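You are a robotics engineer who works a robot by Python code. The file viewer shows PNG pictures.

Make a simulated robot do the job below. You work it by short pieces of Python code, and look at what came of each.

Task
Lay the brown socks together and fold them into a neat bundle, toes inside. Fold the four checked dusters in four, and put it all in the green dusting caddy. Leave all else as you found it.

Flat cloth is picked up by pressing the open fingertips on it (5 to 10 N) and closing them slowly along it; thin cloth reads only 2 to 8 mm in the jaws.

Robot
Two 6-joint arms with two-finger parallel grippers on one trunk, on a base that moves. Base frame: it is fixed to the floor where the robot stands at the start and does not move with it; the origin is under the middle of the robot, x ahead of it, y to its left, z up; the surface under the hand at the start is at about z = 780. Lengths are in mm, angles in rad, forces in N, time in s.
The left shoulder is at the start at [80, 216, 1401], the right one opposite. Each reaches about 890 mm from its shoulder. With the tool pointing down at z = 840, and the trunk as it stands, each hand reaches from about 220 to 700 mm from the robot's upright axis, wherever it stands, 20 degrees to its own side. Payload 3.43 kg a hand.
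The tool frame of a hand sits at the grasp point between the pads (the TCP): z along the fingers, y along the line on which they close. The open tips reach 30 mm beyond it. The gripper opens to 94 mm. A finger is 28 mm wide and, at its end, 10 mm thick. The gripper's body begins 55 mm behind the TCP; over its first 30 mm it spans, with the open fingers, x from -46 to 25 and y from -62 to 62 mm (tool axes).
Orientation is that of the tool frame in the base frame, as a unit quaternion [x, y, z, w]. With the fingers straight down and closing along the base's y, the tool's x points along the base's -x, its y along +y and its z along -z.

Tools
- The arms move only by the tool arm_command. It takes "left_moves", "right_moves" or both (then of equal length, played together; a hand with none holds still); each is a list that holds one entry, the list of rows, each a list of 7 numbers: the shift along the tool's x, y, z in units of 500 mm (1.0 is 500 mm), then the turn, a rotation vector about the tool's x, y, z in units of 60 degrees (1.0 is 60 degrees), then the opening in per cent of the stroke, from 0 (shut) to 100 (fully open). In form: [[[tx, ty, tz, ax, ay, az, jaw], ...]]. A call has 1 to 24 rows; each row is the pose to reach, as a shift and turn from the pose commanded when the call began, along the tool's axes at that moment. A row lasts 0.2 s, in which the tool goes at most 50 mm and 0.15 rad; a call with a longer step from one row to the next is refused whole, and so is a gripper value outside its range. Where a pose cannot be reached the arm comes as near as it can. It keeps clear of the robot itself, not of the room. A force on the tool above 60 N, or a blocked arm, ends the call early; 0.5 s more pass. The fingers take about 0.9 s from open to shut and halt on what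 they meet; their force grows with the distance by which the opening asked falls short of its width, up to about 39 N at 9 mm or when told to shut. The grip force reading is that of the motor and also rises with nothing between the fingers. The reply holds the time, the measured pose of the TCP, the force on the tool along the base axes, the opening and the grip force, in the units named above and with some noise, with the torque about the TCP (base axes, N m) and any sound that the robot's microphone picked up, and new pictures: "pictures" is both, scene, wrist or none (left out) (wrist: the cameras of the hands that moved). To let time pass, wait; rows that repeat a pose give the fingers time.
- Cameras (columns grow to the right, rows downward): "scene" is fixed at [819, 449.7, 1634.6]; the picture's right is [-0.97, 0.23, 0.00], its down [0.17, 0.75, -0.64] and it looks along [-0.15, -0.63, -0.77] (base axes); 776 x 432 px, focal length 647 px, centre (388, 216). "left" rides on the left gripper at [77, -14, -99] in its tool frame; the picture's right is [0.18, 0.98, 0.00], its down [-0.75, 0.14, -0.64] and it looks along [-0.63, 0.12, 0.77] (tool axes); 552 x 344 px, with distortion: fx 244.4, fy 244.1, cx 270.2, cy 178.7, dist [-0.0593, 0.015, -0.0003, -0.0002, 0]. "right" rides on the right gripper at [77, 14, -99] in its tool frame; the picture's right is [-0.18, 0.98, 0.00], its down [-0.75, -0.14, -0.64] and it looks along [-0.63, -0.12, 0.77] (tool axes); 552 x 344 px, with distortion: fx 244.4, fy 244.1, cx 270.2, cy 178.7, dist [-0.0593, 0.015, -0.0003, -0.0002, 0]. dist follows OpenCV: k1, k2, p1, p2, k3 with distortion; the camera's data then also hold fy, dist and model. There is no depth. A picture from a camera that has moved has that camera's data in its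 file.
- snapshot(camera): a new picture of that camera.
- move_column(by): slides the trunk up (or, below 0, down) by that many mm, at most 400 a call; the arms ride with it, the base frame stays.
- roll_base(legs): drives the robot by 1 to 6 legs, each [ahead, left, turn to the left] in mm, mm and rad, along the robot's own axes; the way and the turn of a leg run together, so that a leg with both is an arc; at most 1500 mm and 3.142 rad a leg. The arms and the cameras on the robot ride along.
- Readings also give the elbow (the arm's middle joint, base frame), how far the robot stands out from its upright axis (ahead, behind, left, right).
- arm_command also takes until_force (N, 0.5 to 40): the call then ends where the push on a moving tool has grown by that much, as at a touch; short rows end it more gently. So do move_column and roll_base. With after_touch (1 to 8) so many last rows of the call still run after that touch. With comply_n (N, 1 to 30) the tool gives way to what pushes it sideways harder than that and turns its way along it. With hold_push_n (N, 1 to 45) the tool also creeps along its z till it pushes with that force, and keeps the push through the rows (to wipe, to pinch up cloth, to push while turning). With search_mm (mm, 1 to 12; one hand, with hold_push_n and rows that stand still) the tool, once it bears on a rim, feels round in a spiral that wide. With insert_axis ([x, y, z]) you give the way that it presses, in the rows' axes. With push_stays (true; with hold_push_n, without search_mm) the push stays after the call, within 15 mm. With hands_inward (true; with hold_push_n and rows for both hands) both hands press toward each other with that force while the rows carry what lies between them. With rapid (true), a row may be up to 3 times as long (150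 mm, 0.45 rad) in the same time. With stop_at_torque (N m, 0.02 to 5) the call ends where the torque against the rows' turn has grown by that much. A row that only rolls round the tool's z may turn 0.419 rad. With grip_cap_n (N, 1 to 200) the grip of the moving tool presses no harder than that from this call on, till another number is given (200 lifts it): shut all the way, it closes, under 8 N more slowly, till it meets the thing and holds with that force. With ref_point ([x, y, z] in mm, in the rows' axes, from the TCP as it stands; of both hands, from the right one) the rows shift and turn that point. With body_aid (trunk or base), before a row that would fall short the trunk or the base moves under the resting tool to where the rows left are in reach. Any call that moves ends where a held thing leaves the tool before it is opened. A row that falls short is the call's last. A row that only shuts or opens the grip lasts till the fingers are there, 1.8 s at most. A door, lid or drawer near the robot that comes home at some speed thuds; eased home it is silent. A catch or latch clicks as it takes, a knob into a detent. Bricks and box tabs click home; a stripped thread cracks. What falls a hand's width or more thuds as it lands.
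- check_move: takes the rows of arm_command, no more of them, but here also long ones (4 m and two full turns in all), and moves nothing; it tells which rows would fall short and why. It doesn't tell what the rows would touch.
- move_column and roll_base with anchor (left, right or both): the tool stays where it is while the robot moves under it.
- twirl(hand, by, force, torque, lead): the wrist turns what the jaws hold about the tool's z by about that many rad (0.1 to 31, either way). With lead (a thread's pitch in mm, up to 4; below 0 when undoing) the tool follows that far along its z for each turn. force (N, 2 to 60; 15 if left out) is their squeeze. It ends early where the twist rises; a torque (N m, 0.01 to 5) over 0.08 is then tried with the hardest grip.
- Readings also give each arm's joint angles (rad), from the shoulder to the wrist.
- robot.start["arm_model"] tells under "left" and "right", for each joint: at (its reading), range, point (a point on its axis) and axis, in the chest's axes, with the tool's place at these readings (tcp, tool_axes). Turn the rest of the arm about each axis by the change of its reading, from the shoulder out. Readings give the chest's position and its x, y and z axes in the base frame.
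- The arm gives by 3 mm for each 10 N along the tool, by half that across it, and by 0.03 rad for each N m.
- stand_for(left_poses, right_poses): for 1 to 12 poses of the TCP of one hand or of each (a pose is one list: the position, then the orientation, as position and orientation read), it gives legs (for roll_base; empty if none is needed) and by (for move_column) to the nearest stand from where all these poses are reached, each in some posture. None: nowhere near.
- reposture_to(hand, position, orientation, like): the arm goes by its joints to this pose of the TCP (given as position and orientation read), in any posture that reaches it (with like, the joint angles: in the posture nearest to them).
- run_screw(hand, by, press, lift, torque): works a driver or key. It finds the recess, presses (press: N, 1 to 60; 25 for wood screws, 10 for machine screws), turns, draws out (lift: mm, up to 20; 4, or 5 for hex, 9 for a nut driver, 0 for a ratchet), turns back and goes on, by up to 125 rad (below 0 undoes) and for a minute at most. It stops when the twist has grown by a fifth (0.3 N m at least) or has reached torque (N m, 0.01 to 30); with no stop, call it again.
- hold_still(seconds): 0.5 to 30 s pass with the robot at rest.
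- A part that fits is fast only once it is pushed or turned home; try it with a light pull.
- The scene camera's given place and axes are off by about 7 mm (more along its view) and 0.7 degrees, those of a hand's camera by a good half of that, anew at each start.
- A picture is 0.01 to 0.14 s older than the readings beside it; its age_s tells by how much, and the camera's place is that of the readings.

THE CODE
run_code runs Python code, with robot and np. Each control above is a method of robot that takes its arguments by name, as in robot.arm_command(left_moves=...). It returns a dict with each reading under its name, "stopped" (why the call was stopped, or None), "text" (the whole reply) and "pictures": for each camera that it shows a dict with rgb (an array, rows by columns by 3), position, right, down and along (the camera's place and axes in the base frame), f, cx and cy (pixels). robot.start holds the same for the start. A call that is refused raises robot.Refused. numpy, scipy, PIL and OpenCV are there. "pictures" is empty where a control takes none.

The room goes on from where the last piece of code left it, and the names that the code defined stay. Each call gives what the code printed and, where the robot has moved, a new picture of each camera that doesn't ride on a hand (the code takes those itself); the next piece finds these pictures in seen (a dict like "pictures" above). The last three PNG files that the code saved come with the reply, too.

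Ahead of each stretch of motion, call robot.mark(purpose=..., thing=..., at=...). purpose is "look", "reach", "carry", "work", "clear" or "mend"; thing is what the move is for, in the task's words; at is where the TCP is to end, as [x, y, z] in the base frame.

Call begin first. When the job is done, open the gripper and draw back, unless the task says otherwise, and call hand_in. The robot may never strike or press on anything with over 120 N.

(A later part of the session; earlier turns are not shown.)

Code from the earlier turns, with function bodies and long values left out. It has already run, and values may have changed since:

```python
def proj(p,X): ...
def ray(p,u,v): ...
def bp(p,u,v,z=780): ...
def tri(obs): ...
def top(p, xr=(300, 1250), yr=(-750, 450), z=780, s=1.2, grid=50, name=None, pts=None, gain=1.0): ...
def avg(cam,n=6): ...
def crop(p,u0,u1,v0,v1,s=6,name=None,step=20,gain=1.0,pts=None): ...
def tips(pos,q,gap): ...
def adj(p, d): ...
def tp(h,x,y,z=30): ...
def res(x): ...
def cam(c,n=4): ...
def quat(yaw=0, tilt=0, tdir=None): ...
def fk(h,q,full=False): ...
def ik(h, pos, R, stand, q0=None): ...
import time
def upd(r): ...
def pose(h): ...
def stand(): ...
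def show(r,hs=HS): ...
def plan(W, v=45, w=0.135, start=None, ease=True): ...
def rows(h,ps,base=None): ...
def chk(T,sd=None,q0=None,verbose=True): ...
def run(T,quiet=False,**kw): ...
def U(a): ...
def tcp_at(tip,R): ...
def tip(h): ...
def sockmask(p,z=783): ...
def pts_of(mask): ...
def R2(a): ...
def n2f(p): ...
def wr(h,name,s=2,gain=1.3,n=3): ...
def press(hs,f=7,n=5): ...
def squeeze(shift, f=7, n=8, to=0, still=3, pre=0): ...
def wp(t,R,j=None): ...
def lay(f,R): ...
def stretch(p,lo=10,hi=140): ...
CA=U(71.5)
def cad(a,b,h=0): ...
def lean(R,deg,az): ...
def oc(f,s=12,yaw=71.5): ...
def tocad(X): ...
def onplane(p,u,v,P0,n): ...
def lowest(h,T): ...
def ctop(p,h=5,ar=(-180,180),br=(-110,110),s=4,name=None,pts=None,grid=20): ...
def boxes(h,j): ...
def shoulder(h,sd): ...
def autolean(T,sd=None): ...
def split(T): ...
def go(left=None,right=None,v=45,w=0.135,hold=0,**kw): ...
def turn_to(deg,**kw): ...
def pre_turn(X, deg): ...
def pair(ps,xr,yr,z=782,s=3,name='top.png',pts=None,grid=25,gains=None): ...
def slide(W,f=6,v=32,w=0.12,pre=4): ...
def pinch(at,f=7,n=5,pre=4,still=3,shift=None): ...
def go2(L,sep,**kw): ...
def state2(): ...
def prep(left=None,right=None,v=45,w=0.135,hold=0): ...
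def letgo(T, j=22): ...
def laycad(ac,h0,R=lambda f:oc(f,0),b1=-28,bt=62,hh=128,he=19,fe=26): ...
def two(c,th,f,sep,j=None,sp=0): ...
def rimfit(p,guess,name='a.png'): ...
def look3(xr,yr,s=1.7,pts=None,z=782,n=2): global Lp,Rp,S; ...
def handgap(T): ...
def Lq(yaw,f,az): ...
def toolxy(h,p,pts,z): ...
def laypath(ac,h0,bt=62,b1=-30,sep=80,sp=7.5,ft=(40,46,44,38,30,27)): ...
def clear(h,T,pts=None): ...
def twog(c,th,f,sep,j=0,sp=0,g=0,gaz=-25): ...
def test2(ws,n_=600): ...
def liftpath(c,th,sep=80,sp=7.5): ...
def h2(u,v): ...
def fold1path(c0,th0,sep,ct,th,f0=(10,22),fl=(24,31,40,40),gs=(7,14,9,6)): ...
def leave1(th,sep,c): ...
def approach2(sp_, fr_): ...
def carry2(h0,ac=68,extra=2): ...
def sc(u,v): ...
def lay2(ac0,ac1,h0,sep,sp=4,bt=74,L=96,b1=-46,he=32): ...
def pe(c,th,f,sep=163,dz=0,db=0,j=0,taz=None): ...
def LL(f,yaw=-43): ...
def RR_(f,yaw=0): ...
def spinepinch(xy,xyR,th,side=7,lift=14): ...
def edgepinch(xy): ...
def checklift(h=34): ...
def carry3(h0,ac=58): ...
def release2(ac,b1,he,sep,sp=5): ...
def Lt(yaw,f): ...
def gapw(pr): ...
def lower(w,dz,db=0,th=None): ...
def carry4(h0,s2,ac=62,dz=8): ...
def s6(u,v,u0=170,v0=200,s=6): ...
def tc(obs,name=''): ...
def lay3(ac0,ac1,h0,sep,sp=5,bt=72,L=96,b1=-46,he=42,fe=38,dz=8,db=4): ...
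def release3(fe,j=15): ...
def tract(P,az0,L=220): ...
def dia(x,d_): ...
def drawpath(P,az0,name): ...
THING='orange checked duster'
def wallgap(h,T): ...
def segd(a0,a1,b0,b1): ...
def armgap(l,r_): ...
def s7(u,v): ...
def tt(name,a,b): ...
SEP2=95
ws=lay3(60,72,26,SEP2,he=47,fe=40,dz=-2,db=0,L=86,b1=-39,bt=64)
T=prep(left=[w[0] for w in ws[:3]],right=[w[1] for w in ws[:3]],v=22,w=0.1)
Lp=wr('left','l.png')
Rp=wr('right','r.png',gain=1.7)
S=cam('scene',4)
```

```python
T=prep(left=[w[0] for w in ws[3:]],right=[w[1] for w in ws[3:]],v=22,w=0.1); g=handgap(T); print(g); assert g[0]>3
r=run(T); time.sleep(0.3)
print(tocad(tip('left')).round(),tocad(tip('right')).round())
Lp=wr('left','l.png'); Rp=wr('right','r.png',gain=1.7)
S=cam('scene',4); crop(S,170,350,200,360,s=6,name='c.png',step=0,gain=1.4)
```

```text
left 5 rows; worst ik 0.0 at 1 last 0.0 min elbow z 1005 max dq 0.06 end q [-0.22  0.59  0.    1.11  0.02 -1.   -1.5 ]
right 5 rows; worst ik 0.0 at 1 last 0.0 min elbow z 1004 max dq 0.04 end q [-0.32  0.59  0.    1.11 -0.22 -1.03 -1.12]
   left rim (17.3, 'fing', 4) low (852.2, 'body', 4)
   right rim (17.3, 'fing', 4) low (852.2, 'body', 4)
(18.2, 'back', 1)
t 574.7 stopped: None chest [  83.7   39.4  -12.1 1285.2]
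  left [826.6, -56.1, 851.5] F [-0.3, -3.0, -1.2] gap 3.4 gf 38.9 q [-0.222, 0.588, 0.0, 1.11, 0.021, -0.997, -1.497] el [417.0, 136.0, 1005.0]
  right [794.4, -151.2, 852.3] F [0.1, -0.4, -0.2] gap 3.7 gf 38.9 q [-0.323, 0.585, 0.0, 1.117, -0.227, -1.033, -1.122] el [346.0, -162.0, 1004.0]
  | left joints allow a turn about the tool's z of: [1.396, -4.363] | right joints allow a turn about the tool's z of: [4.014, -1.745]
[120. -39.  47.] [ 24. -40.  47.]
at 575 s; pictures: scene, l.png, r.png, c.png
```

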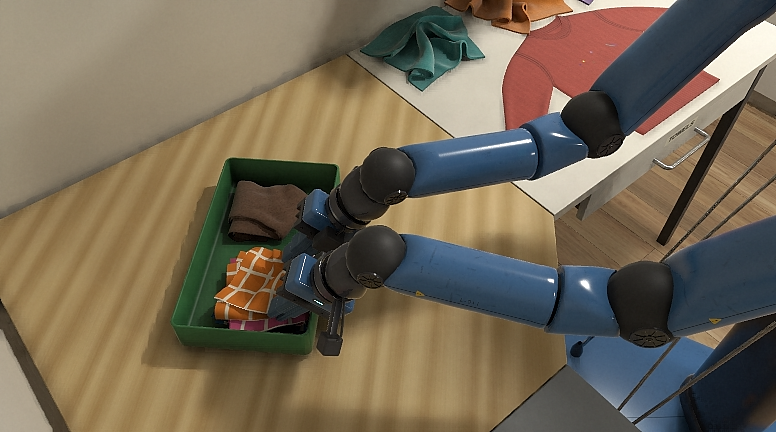

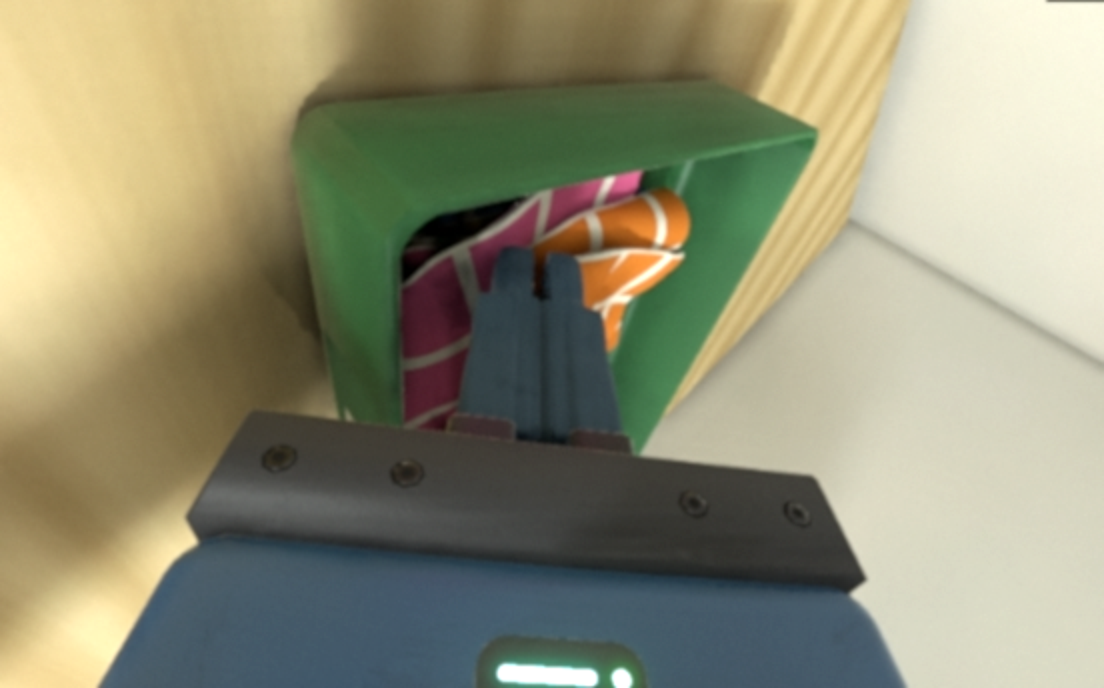

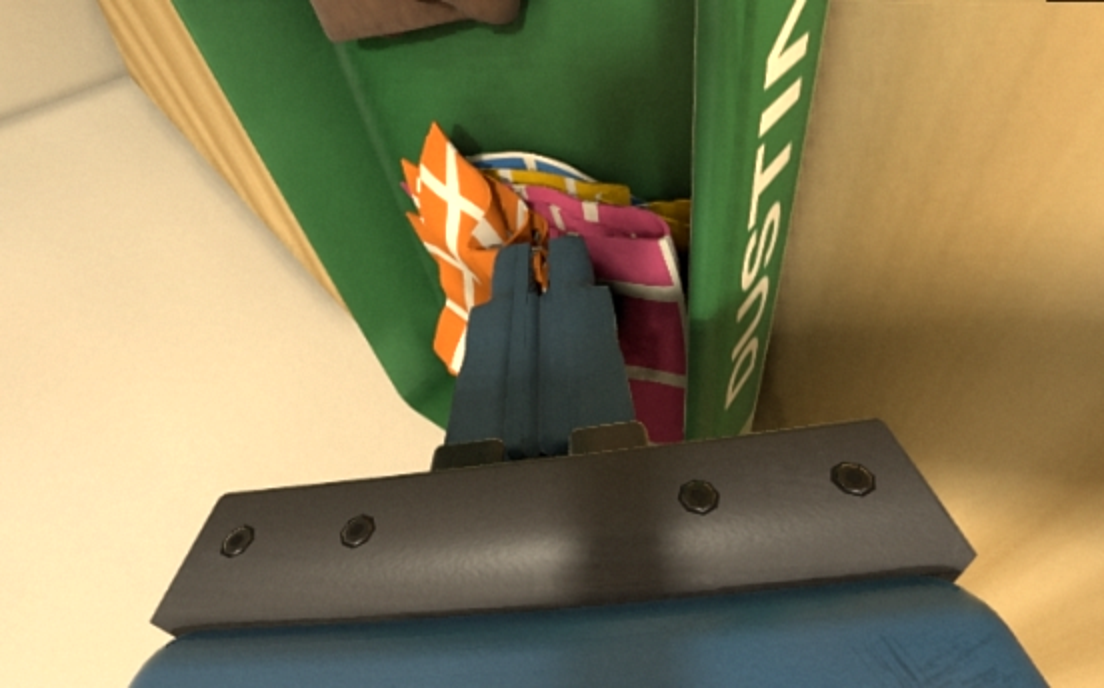

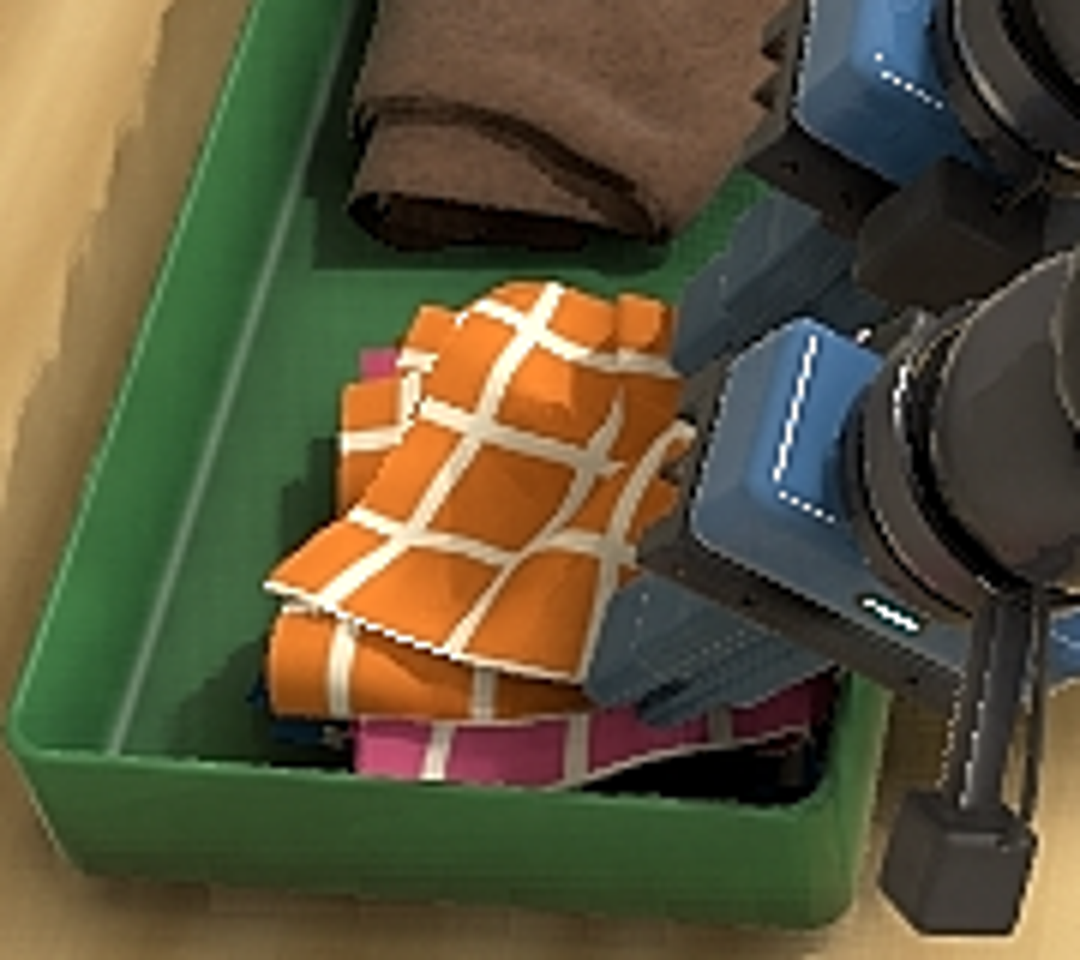

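```python
tc([(Lp,*h2(683,255)),(S,*s6(265,585)),(Rp,*h2(452,374))],'top spine corner')
tc([(Lp,*h2(683,255)),(S,*s6(265,585))],'top spine corner')
tc([(S,*s6(265,585)),(Rp,*h2(452,374))],'top spine corner')
tc([(S,*s6(480,432)),(Rp,*h2(453,262))],'top l7 x B ?')
tc([(S,*s6(535,328)),(Rp,*h2(453,198))],'top l7 x C')
tc([(S,*s6(500,290)),(Rp,*h2(436,122))],'top free corner?')
tc([(S,*s6(420,307)),(Rp,*h2(402,159))],'corner 2')
tc([(S,*s6(343,385)),(Rp,*h2(406,213))],'corner 3')
tc([(Lp,*h2(648,196)),(S,*s6(335,712))],'tube l7')
tc([(Lp,*h2(663,245)),(S,*s6(343,628))],'tube top l7')
crop(S,205,295,235,335,s=11,name='c.png',step=0,gain=1.3)
crop(Rp,185,300,50,200,s=7,name='c3.png',step=0,gain=1.1)
crop(Lp,250,360,80,190,s=8,name='c2.png',step=0,gain=1.1)
```

```text
top spine corner [110.  48.  48.] [1.2 4.3 3.7]
top spine corner [105.  54.  44.] [0.3 0.3]
top spine corner [111.  49.  48.] [3.9 3.9]
top l7 x B ? [44. 19. 35.] [5.1 5.1]
top l7 x C [13.  9. 35.] [2. 2.]
top free corner? [-7. 24. 22.] [1.3 1.3]
corner 2 [ 6. 42. 29.] [1.6 1.6]
corner 3 [32. 56. 28.] [1.5 1.5]
tube l7 [130.  33.  30.] [0.2 0.2]
tube top l7 [117.  32.  45.] [0.6 0.6]
at 575 s; pictures: c.png, c3.png, c2.png
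```

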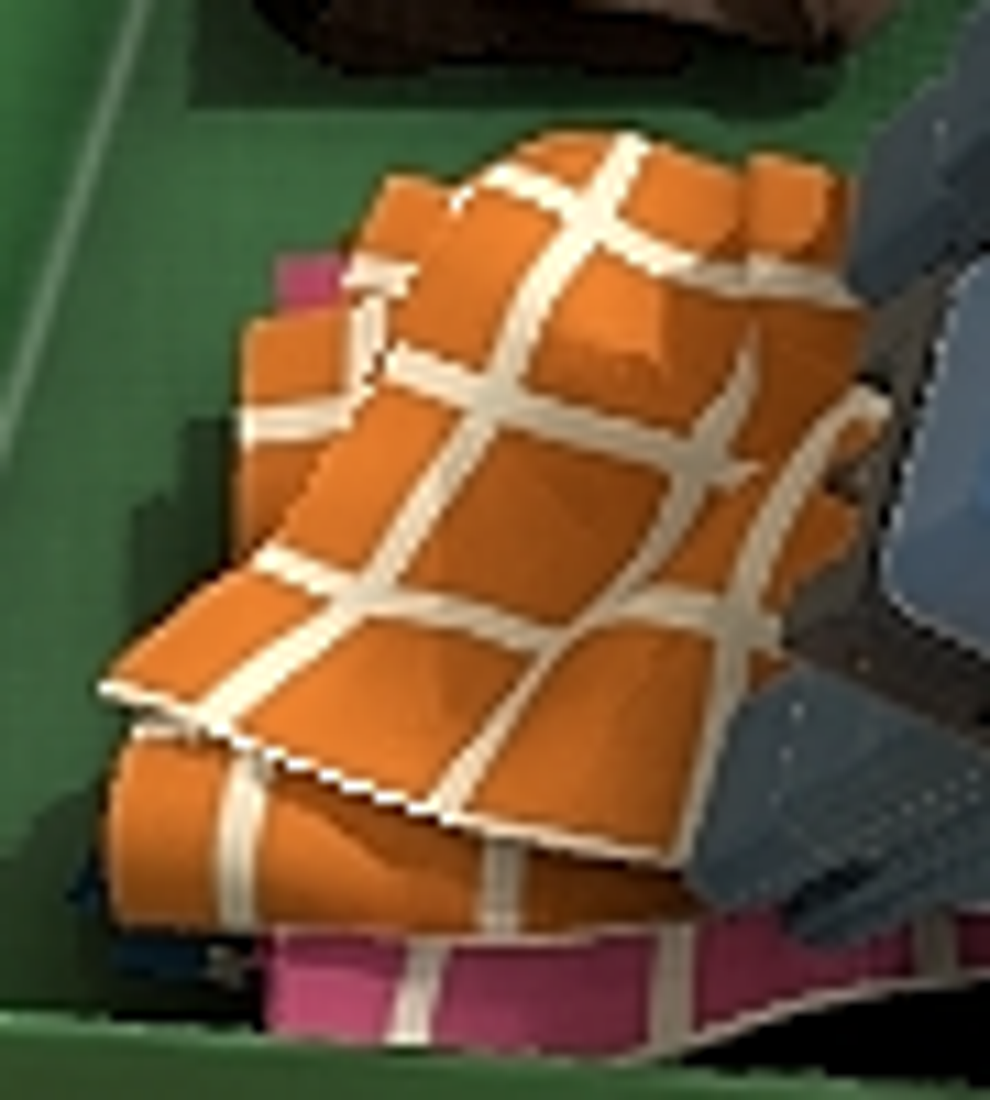

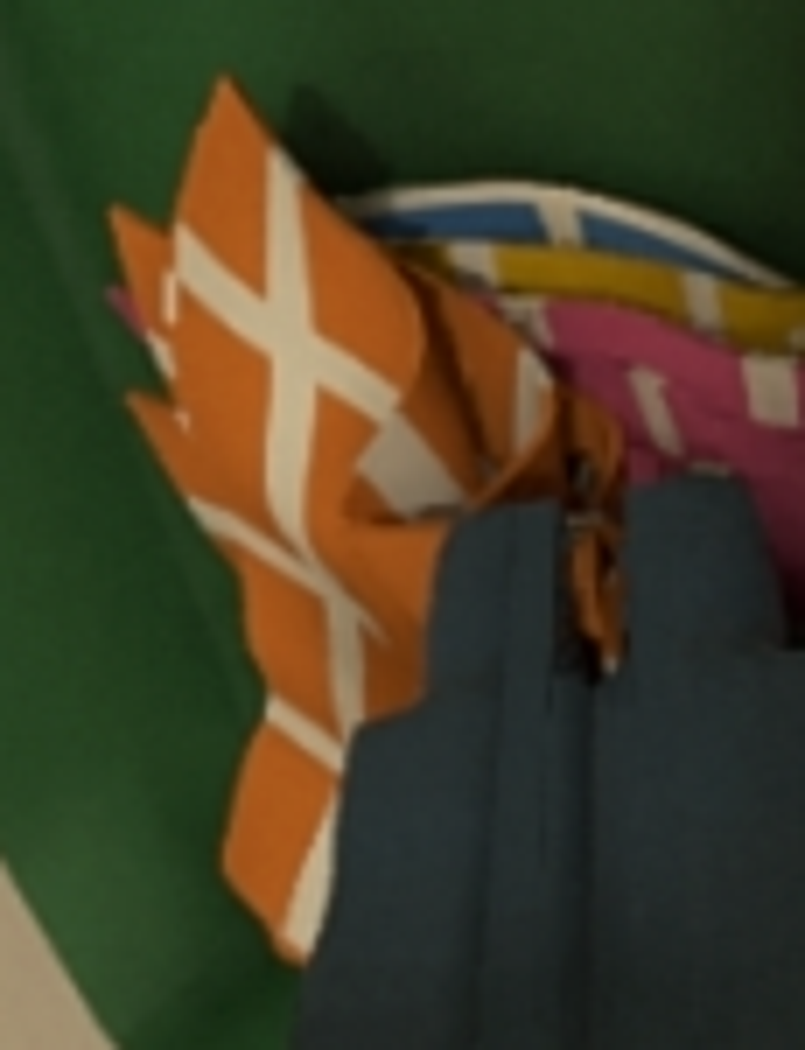

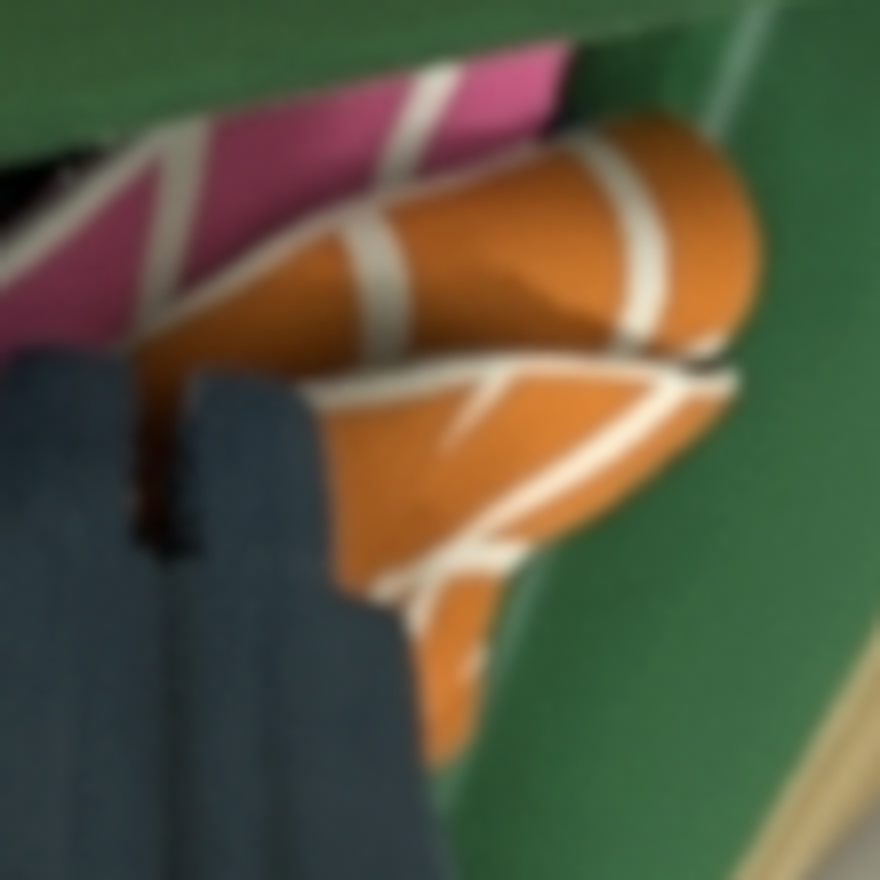

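```python
robot.mark(purpose='clear',thing=THING,at=list(map(float,pose('left')[0])))
T={h:[(*pose(h),14)]*2 for h in ('left','right')}
print(clear('left',T['left']),clear('right',T['right']))
r=run(T); time.sleep(0.8)
Lp=wr('left','l.png'); Rp=wr('right','r.png',gain=1.3)
S=cam('scene',4); crop(S,205,295,235,335,s=11,name='c.png',step=0,gain=1.3)
```

```text
(9.8, 'fing', 1) (9.9, 'fing', 0)
t 580.3 stopped: None chest [  83.7   39.4  -12.1 1285.2]
  left [826.9, -56.3, 852.3] F [0.0, -2.1, -1.4] gap 14.3 gf 0.7 q [-0.222, 0.59, 0.0, 1.11, 0.021, -1.0, -1.497] el [418.0, 136.0, 1005.0]
  right [794.6, -151.1, 852.4] F [-1.2, 0.0, -0.5] gap 13.9 gf 0.1 q [-0.323, 0.586, 0.0, 1.115, -0.227, -1.033, -1.122] el [346.0, -162.0, 1004.0]
  | left joints allow a turn about the tool's z of: [1.396, -4.363] | right joints allow a turn about the tool's z of: [4.014, -1.745]
at 580 s; pictures: scene, l.png, r.png, c.png
```

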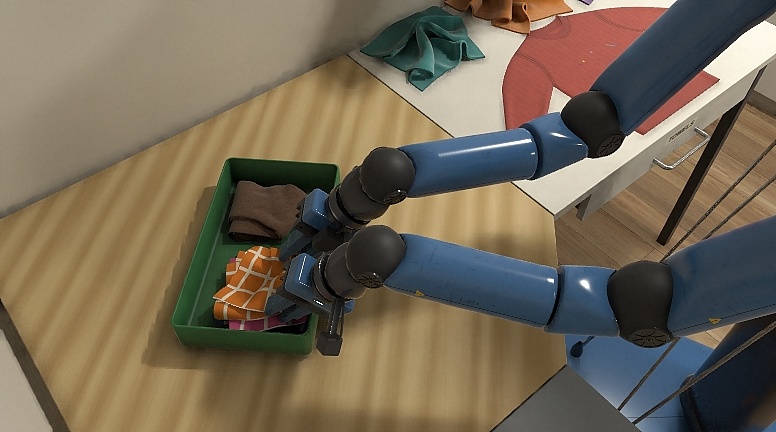

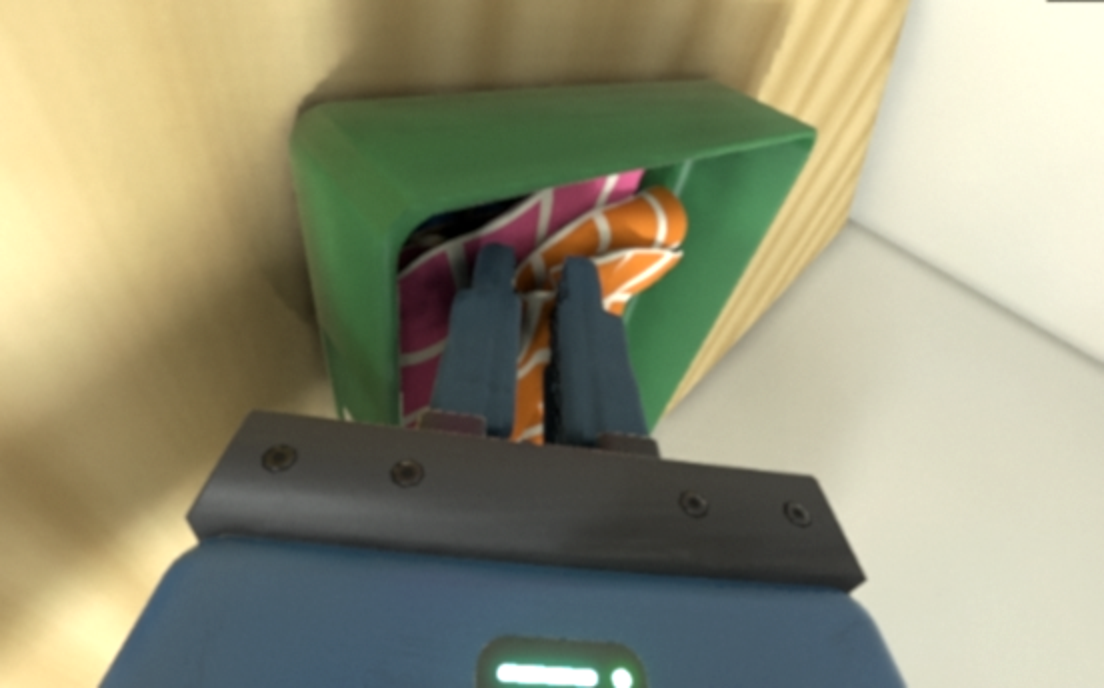

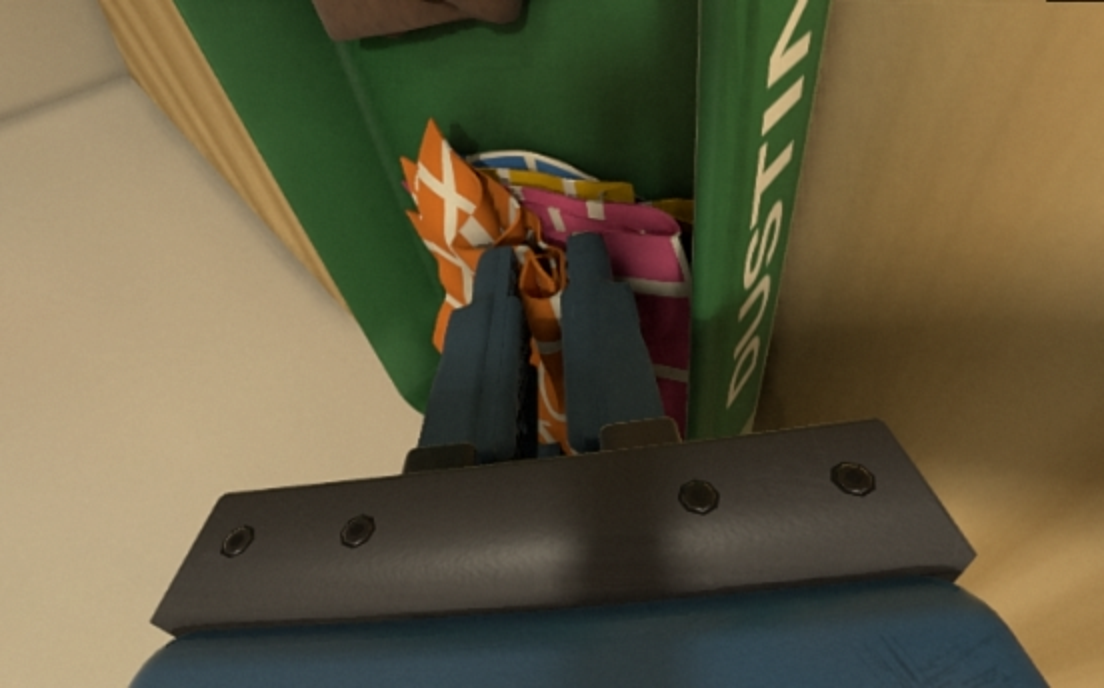

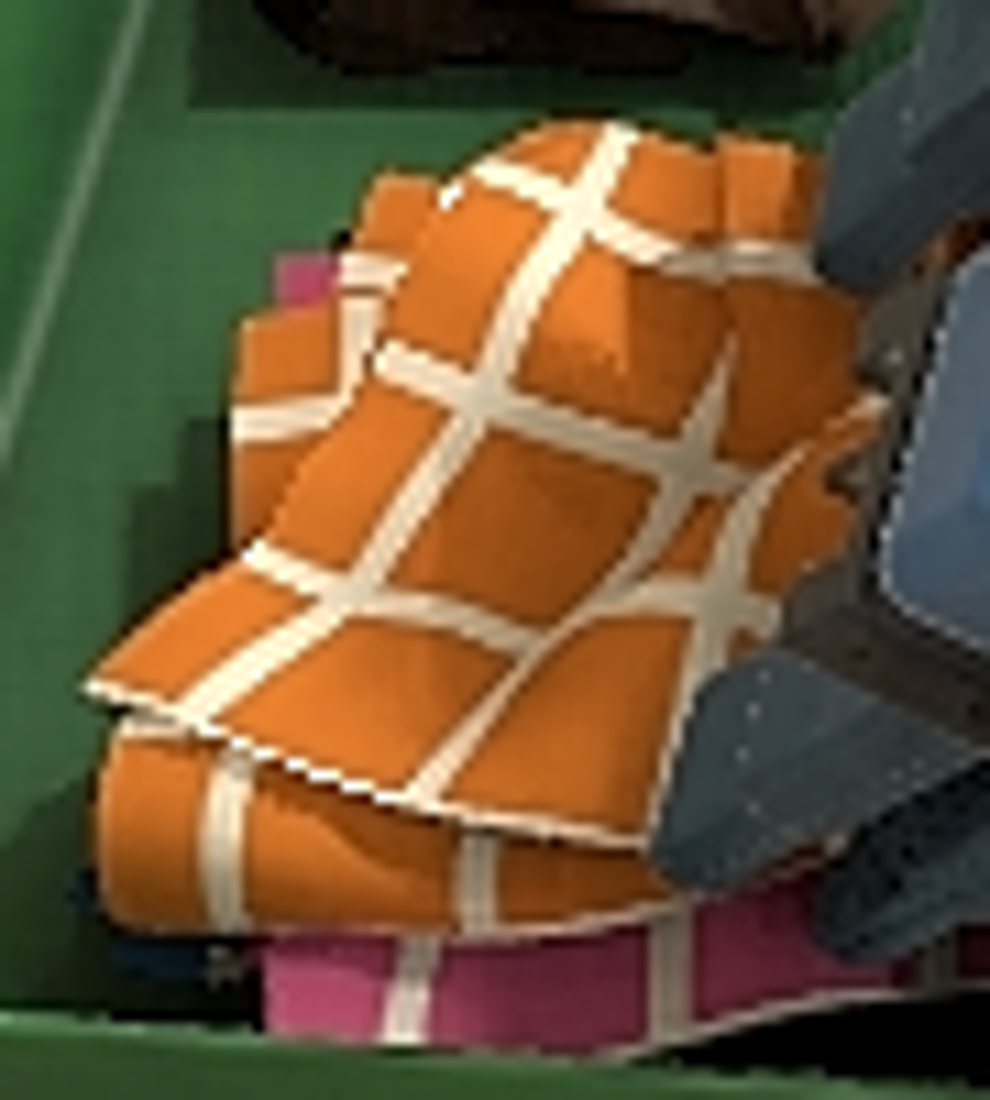

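```python
def intool(h,p,pts,ys=(0,)):
    P,R=pose(h); out=[]
    for u,v in pts:
        d_=R.inv().apply(ray(p,*h2(u,v))); o=R.inv().apply(p['position']-P)
        out.append([(o+d_*(z-o[2])/d_[2]).round(0).tolist() for z in (0,15,30)])
    return out
for o in intool('left',Lp,[(520,285),(535,294),(553,293),(530,330),(535,360),(530,437),(497,245),(580,258)]): print(o)
print()
for o in intool('right',Rp,[(540,255),(535,290),(555,285),(585,235),(497,248)]): print(o)
crop(Lp,235,305,110,230,s=9,name='c2.png',step=0,gain=1.5)
crop(Rp,235,305,100,235,s=8,name='c3.png',step=0,gain=2.4)
```

```text
[[20.0, -5.0, 0.0], [10.0, -4.0, 15.0], [1.0, -3.0, 30.0]]
[[18.0, -1.0, 0.0], [8.0, 0.0, 15.0], [-1.0, 2.0, 30.0]]
[[19.0, 3.0, -0.0], [9.0, 5.0, 15.0], [0.0, 7.0, 30.0]]
[[6.0, -1.0, 0.0], [-5.0, 1.0, 15.0], [-16.0, 3.0, 30.0]]
[[-4.0, 3.0, 0.0], [-16.0, 5.0, 15.0], [-29.0, 7.0, 30.0]]
[[-36.0, 7.0, 0.0], [-53.0, 9.0, 15.0], [-70.0, 12.0, 30.0]]
[[29.0, -12.0, 0.0], [21.0, -12.0, 15.0], [14.0, -12.0, 30.0]]
[[29.0, 7.0, 0.0], [22.0, 10.0, 15.0], [14.0, 13.0, 30.0]]

[[25.0, 1.0, 0.0], [17.0, -0.0, 15.0], [9.0, -2.0, 30.0]]
[[16.0, -2.0, 0.0], [7.0, -4.0, 15.0], [-2.0, -5.0, 30.0]]
[[17.0, 3.0, 0.0], [8.0, 2.0, 15.0], [-1.0, 1.0, 30.0]]
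[[28.0, 11.0, 0.0], [20.0, 11.0, 15.0], [13.0, 12.0, 30.0]]
[[28.0, -8.0, 0.0], [21.0, -11.0, 15.0], [14.0, -13.0, 30.0]]
at 580 s; pictures: c2.png, c3.png
```

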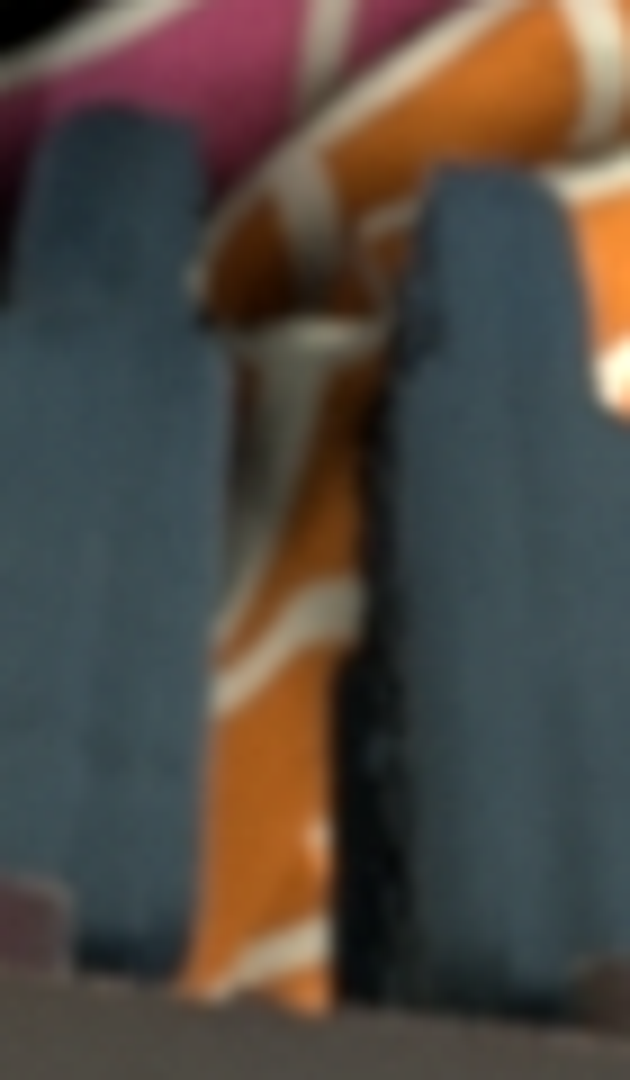

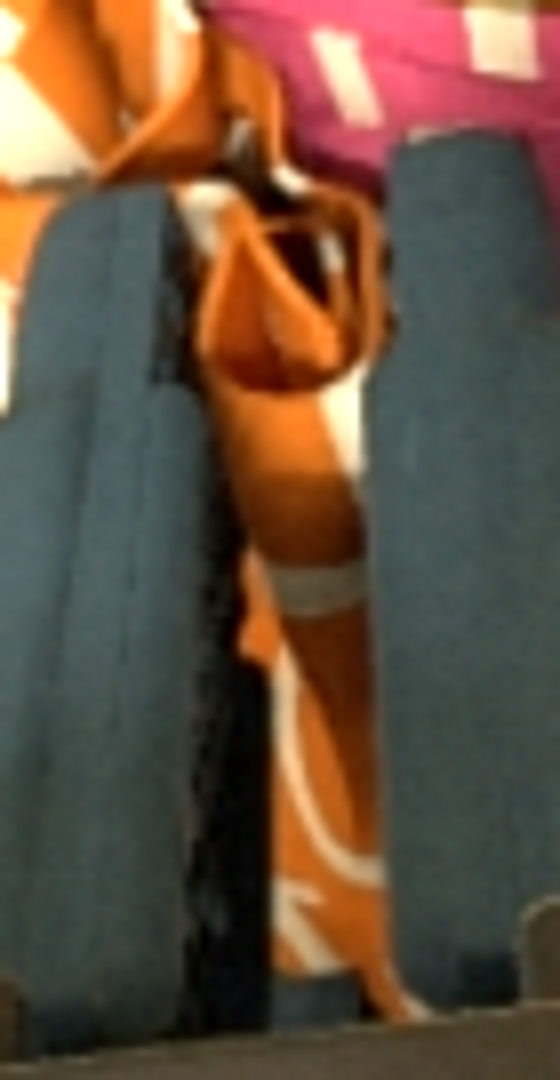

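```python
robot.mark(purpose='mend',thing=THING,at=list(map(float,cad(120,20,175))))
ws2=[two(cad(72,-22,78),-18.5,39,96,0,5),two(cad(72,8,118),-18.5,37,99,0,5),two(cad(72,24,152),-18.5,35,101,0,5)]
r=run({h:[(*pose(h),0)]*2 for h in ('left','right')}); time.sleep(0.3)
T=prep(left=[w[0] for w in ws2],right=[w[1] for w in ws2],v=20,w=0.1); g=handgap(T); print(g); assert g[0]>3
r=run(T); time.sleep(0.9)
print(tocad(tip('left')).round(),tocad(tip('right')).round())
Lp=wr('left','l.png'); Rp=wr('right','r.png',gain=1.5)
S=cam('scene',4); crop(S,170,350,200,360,s=6,name='c.png',step=0,gain=1.4)
```

```text
t 581.5 stopped: None chest [  83.7   39.4  -12.1 1285.2]
  left [826.6, -56.2, 852.2] F [0.3, -2.0, -0.5] gap 3.4 gf 39.1 q [-0.222, 0.59, 0.0, 1.112, 0.021, -1.002, -1.497] el [418.0, 136.0, 1005.0]
  right [794.9, -151.2, 852.1] F [0.1, 0.4, 0.3] gap 4.1 gf 38.5 q [-0.323, 0.588, 0.0, 1.114, -0.227, -1.031, -1.122] el [347.0, -162.0, 1004.0]
  | left joints allow a turn about the tool's z of: [1.396, -4.363] | right joints allow a turn about the tool's z of: [4.014, -1.745]
left 8 rows; worst ik 0.0 at 0 last 0.0 min elbow z 1010 max dq 0.05 end q [-0.2   0.93  0.    0.85  0.04 -1.16 -1.51]
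right 8 rows; worst ik 0.0 at 7 last 0.0 min elbow z 1009 max dq 0.05 end q [-0.26  0.89  0.    0.91 -0.14 -1.21 -1.21]
   left rim (27.2, 'fing', 0) low (862.6, 'body', 0)
   right rim (27.2, 'fing', 0) low (862.4, 'body', 0)
(18.1, 'back', 0)
t 583.6 stopped: None chest [  83.8   39.4  -12.1 1285.2]
  left [889.1, -75.0, 958.1] F [-1.7, -5.5, -1.7] gap 3.4 gf 38.8 q [-0.204, 0.92, 0.0, 0.859, 0.042, -1.157, -1.517] el [491.0, 109.0, 1095.0]
  right [855.6, -175.1, 957.9] F [-0.1, 3.2, -1.3] gap 4.1 gf 38.9 q [-0.262, 0.892, 0.0, 0.916, -0.133, -1.206, -1.215] el [421.0, -172.0, 1087.0]
  | left joints allow a turn about the tool's z of: [1.396, -4.538] | right joints allow a turn about the tool's z of: [4.189, -1.745]
[121.  24. 152.] [ 21.  24. 151.]
at 585 s; pictures: scene, l.png, r.png, c.png
```

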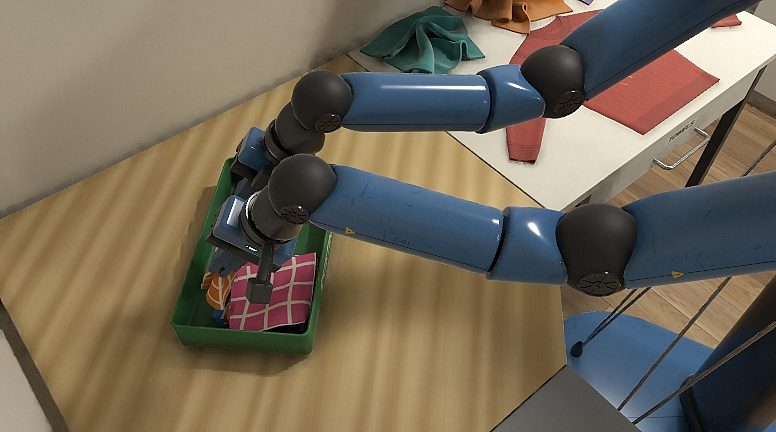

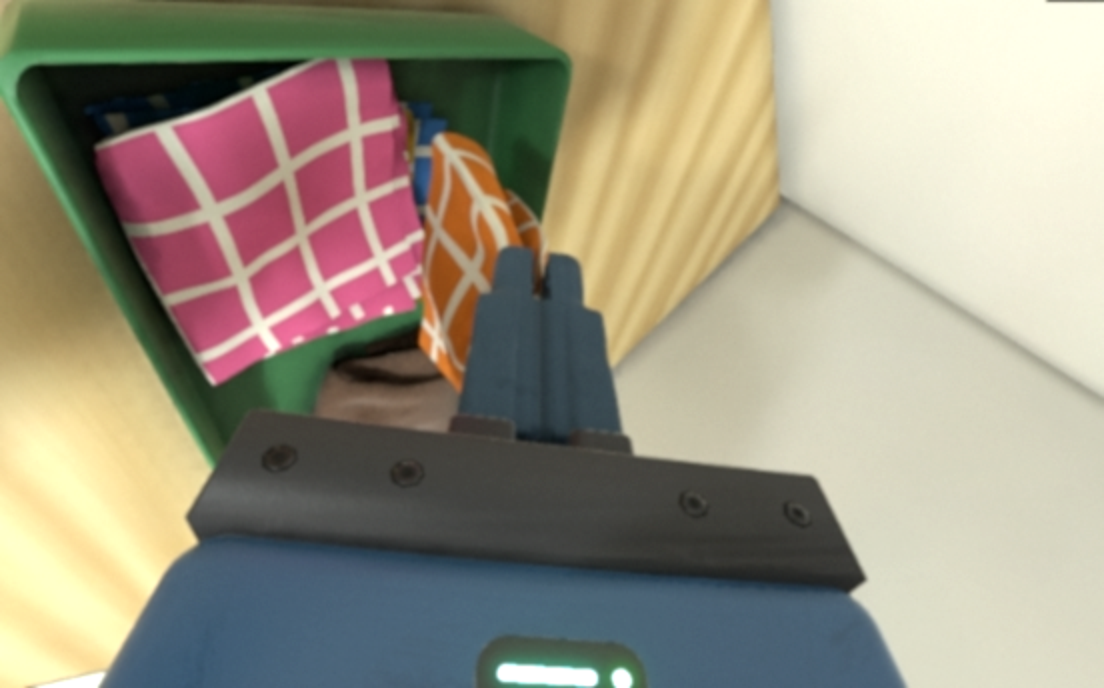

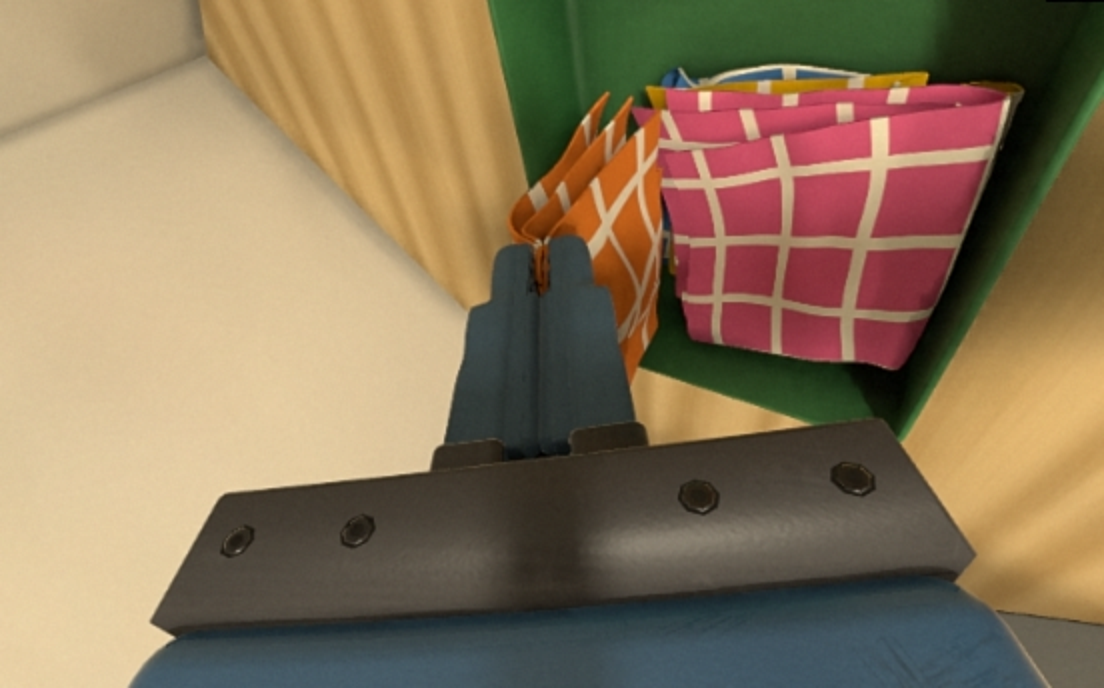

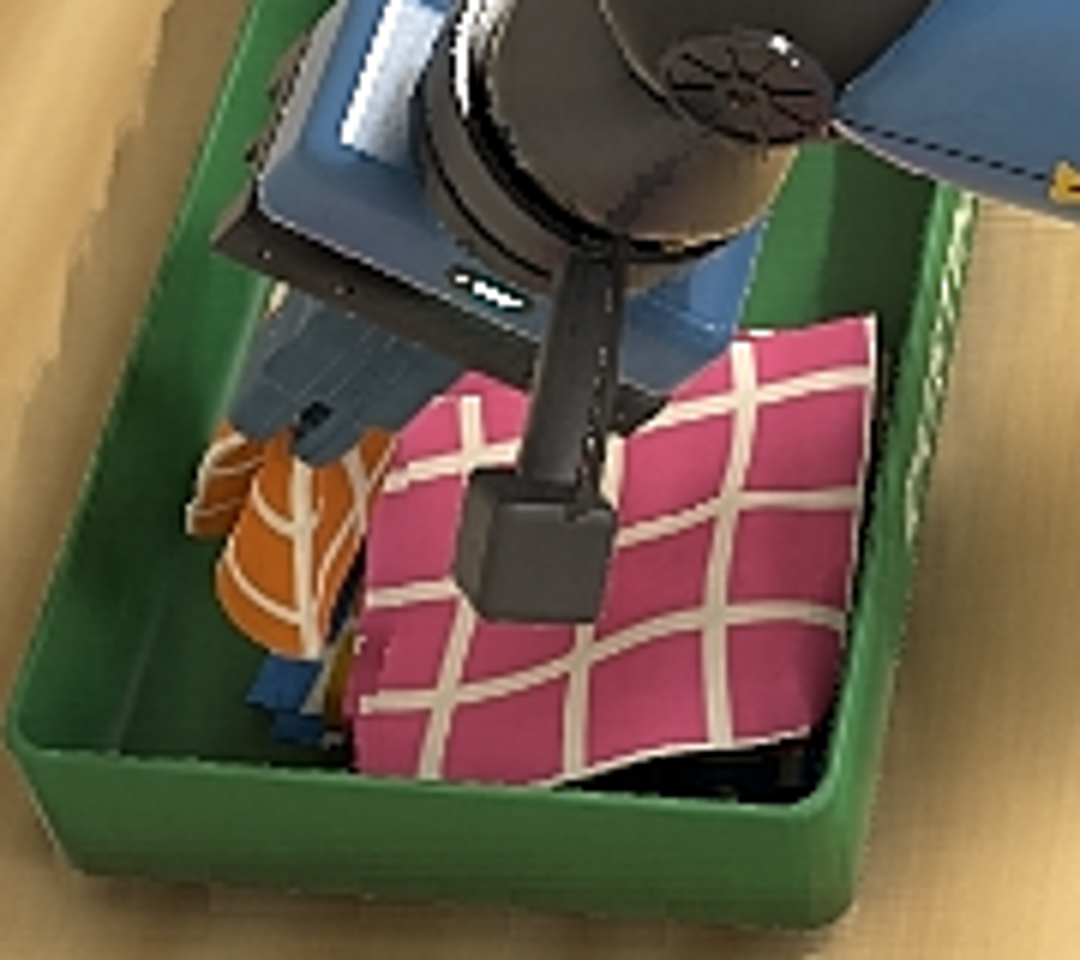

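```python
def onsph(p,uv,C,L):
    d_=ray(p,*uv); o=p['position']-C; b_=o@d_; disc=b_*b_-(o@o-L*L)
    return tocad(p['position']+d_*(-b_+np.sqrt(max(disc,0)))).round()
CR=tip('right')-8*CA; CL=tip('left')+10*CA
for uv in [(608,92),(632,97),(660,110)]: print('free',[onsph(Rp,h2(*uv),CR,L) for L in (80,88,96)])
for uv in [(192,535),(312,657),(217,575)]: print('spine',[onsph(S,s6(*uv),CL,L) for L in (80,88)])
tc([(Lp,*h2(436,135)),(S,*s6(312,657))],'near spine corner')
tc([(Lp,*h2(503,190)),(S,*s6(192,535))],'far spine corner')
print('inner near corner',[onsph(Lp,h2(419,343),CR,L) for L in (88,96,104)])
crop(Lp,200,290,55,205,s=7,name='c2.png',step=0,gain=1.5)
crop(Rp,245,345,35,200,s=6,name='c3.png',step=0,gain=1.7)
crop(S,190,250,255,320,s=14,name='c.png',step=0,gain=1.5)
```

```text
free [array([-5., 43., 76.]), array([-2., 48., 68.]), array([ 1., 52., 61.])]
free [array([-3., 35., 74.]), array([ 0., 39., 66.]), array([ 3., 43., 58.])]
free [array([ 2., 25., 72.]), array([ 6., 29., 64.]), array([ 9., 32., 56.])]
spine [array([116.,  61.,  82.]), array([112.,  63.,  75.])]
spine [array([141.,  28.,  72.]), array([136.,  31.,  64.])]
spine [array([124.,  54.,  78.]), array([120.,  56.,  71.])]
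near spine corner [136.  31.  68.] [1.4 1.4]
far spine corner [108.  66.  70.] [0.4 0.4]
inner near corner [array([16., 27., 64.]), array([ 8., 31., 56.]), array([-0., 34., 49.])]
at 585 s; pictures: c2.png, c3.png, c.png
```

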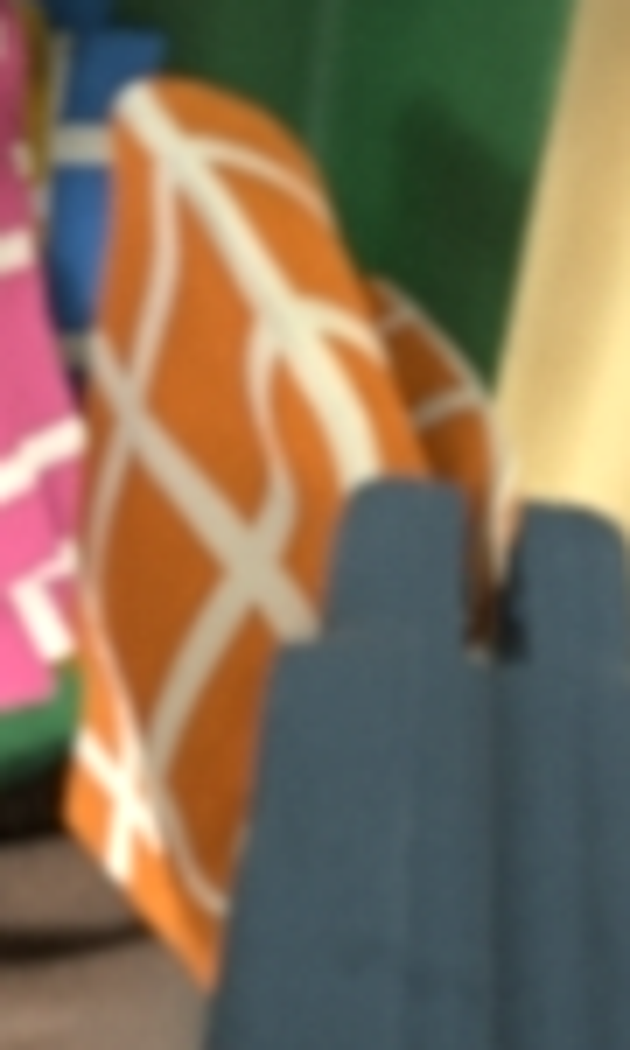

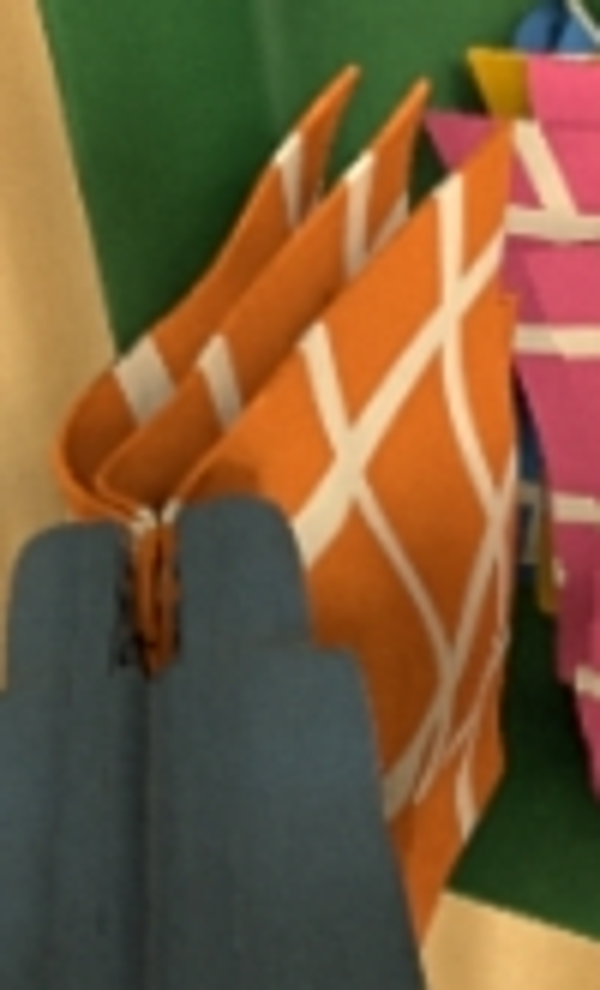

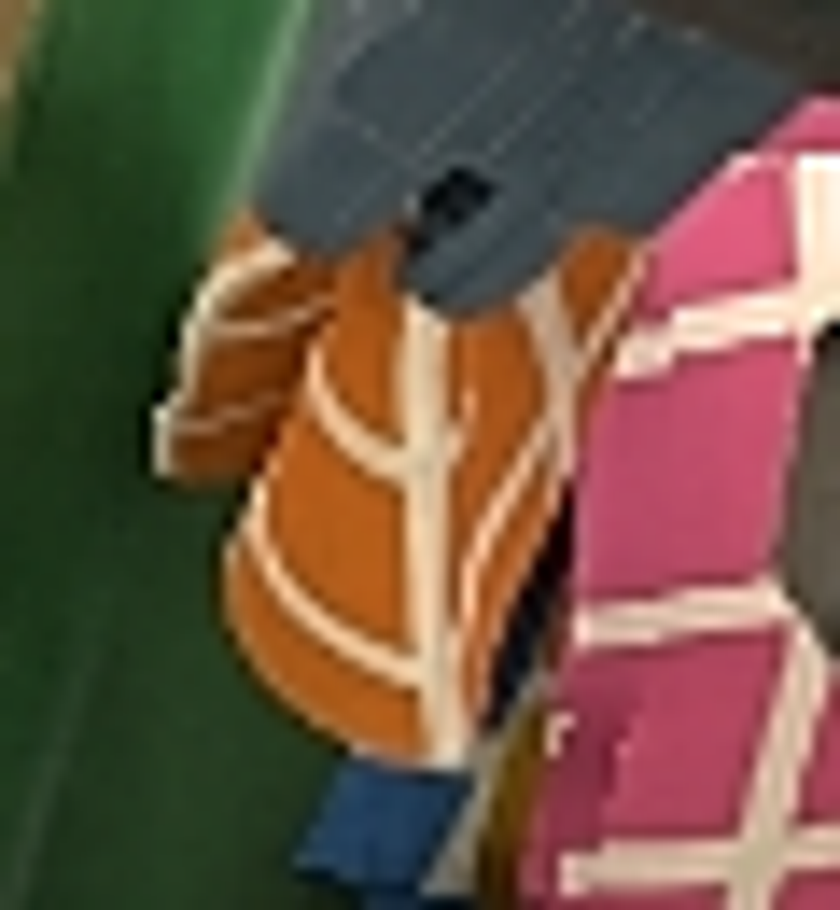

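```python
th=-18.5; SEP2=100
Pw=[(82,46,136,38),(82,46,114,38),(81,14,108,40),(77,-15,88,41),(73,-33,66,41),(72,-43,47,40)]
ws=[two(cad(a,b,h),th,f,SEP2,0,5) for a,b,h,f in Pw]
robot.mark(purpose='carry',thing=THING,at=list(map(float,ws[-1][0][0])))
T=prep(left=[w[0] for w in ws],right=[w[1] for w in ws],v=[22,18,18,18,18,18],w=0.1); g=handgap(T); print(g); assert g[0]>3
r=run(T); time.sleep(0.4)
print(tocad(tip('left')).round(),tocad(tip('right')).round())
Lp=wr('left','l.png'); Rp=wr('right','r.png',gain=1.3)
S=cam('scene',4); crop(S,205,295,235,335,s=11,name='c.png',step=0,gain=1.3)
```

```text
left 11 rows; worst ik 0.0 at 1 last 0.0 min elbow z 1001 max dq 0.16 end q [-0.22  0.57  0.    1.13  0.02 -1.01 -1.5 ]
right 11 rows; worst ik 0.0 at 1 last 0.0 min elbow z 1001 max dq 0.15 end q [-0.32  0.57  0.    1.14 -0.22 -1.04 -1.12]
   left rim (14.2, 'fing', 10) low (852.2, 'body', 10)
   right rim (14.2, 'fing', 10) low (852.2, 'body', 10)
(23.2, 'back', 1)
t 587.3 stopped: None chest [  83.7   39.3  -12.1 1285.2]
  left [823.9, -52.1, 852.3] F [-3.2, -5.0, -0.8] gap 3.4 gf 38.5 q [-0.216, 0.574, 0.0, 1.138, 0.024, -1.011, -1.504] el [414.0, 139.0, 1001.0]
  right [790.9, -152.7, 852.4] F [0.7, 3.1, -1.2] gap 4.1 gf 39.0 q [-0.321, 0.571, 0.0, 1.141, -0.222, -1.037, -1.121] el [342.0, -163.0, 1000.0]
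  | left joints allow a turn about the tool's z of: [1.396, -4.363] | right joints allow a turn about the tool's z of: [4.014, -1.745]
[123. -43.  47.] [ 22. -42.  48.]
at 587 s; pictures: scene, l.png, r.png, c.png
```

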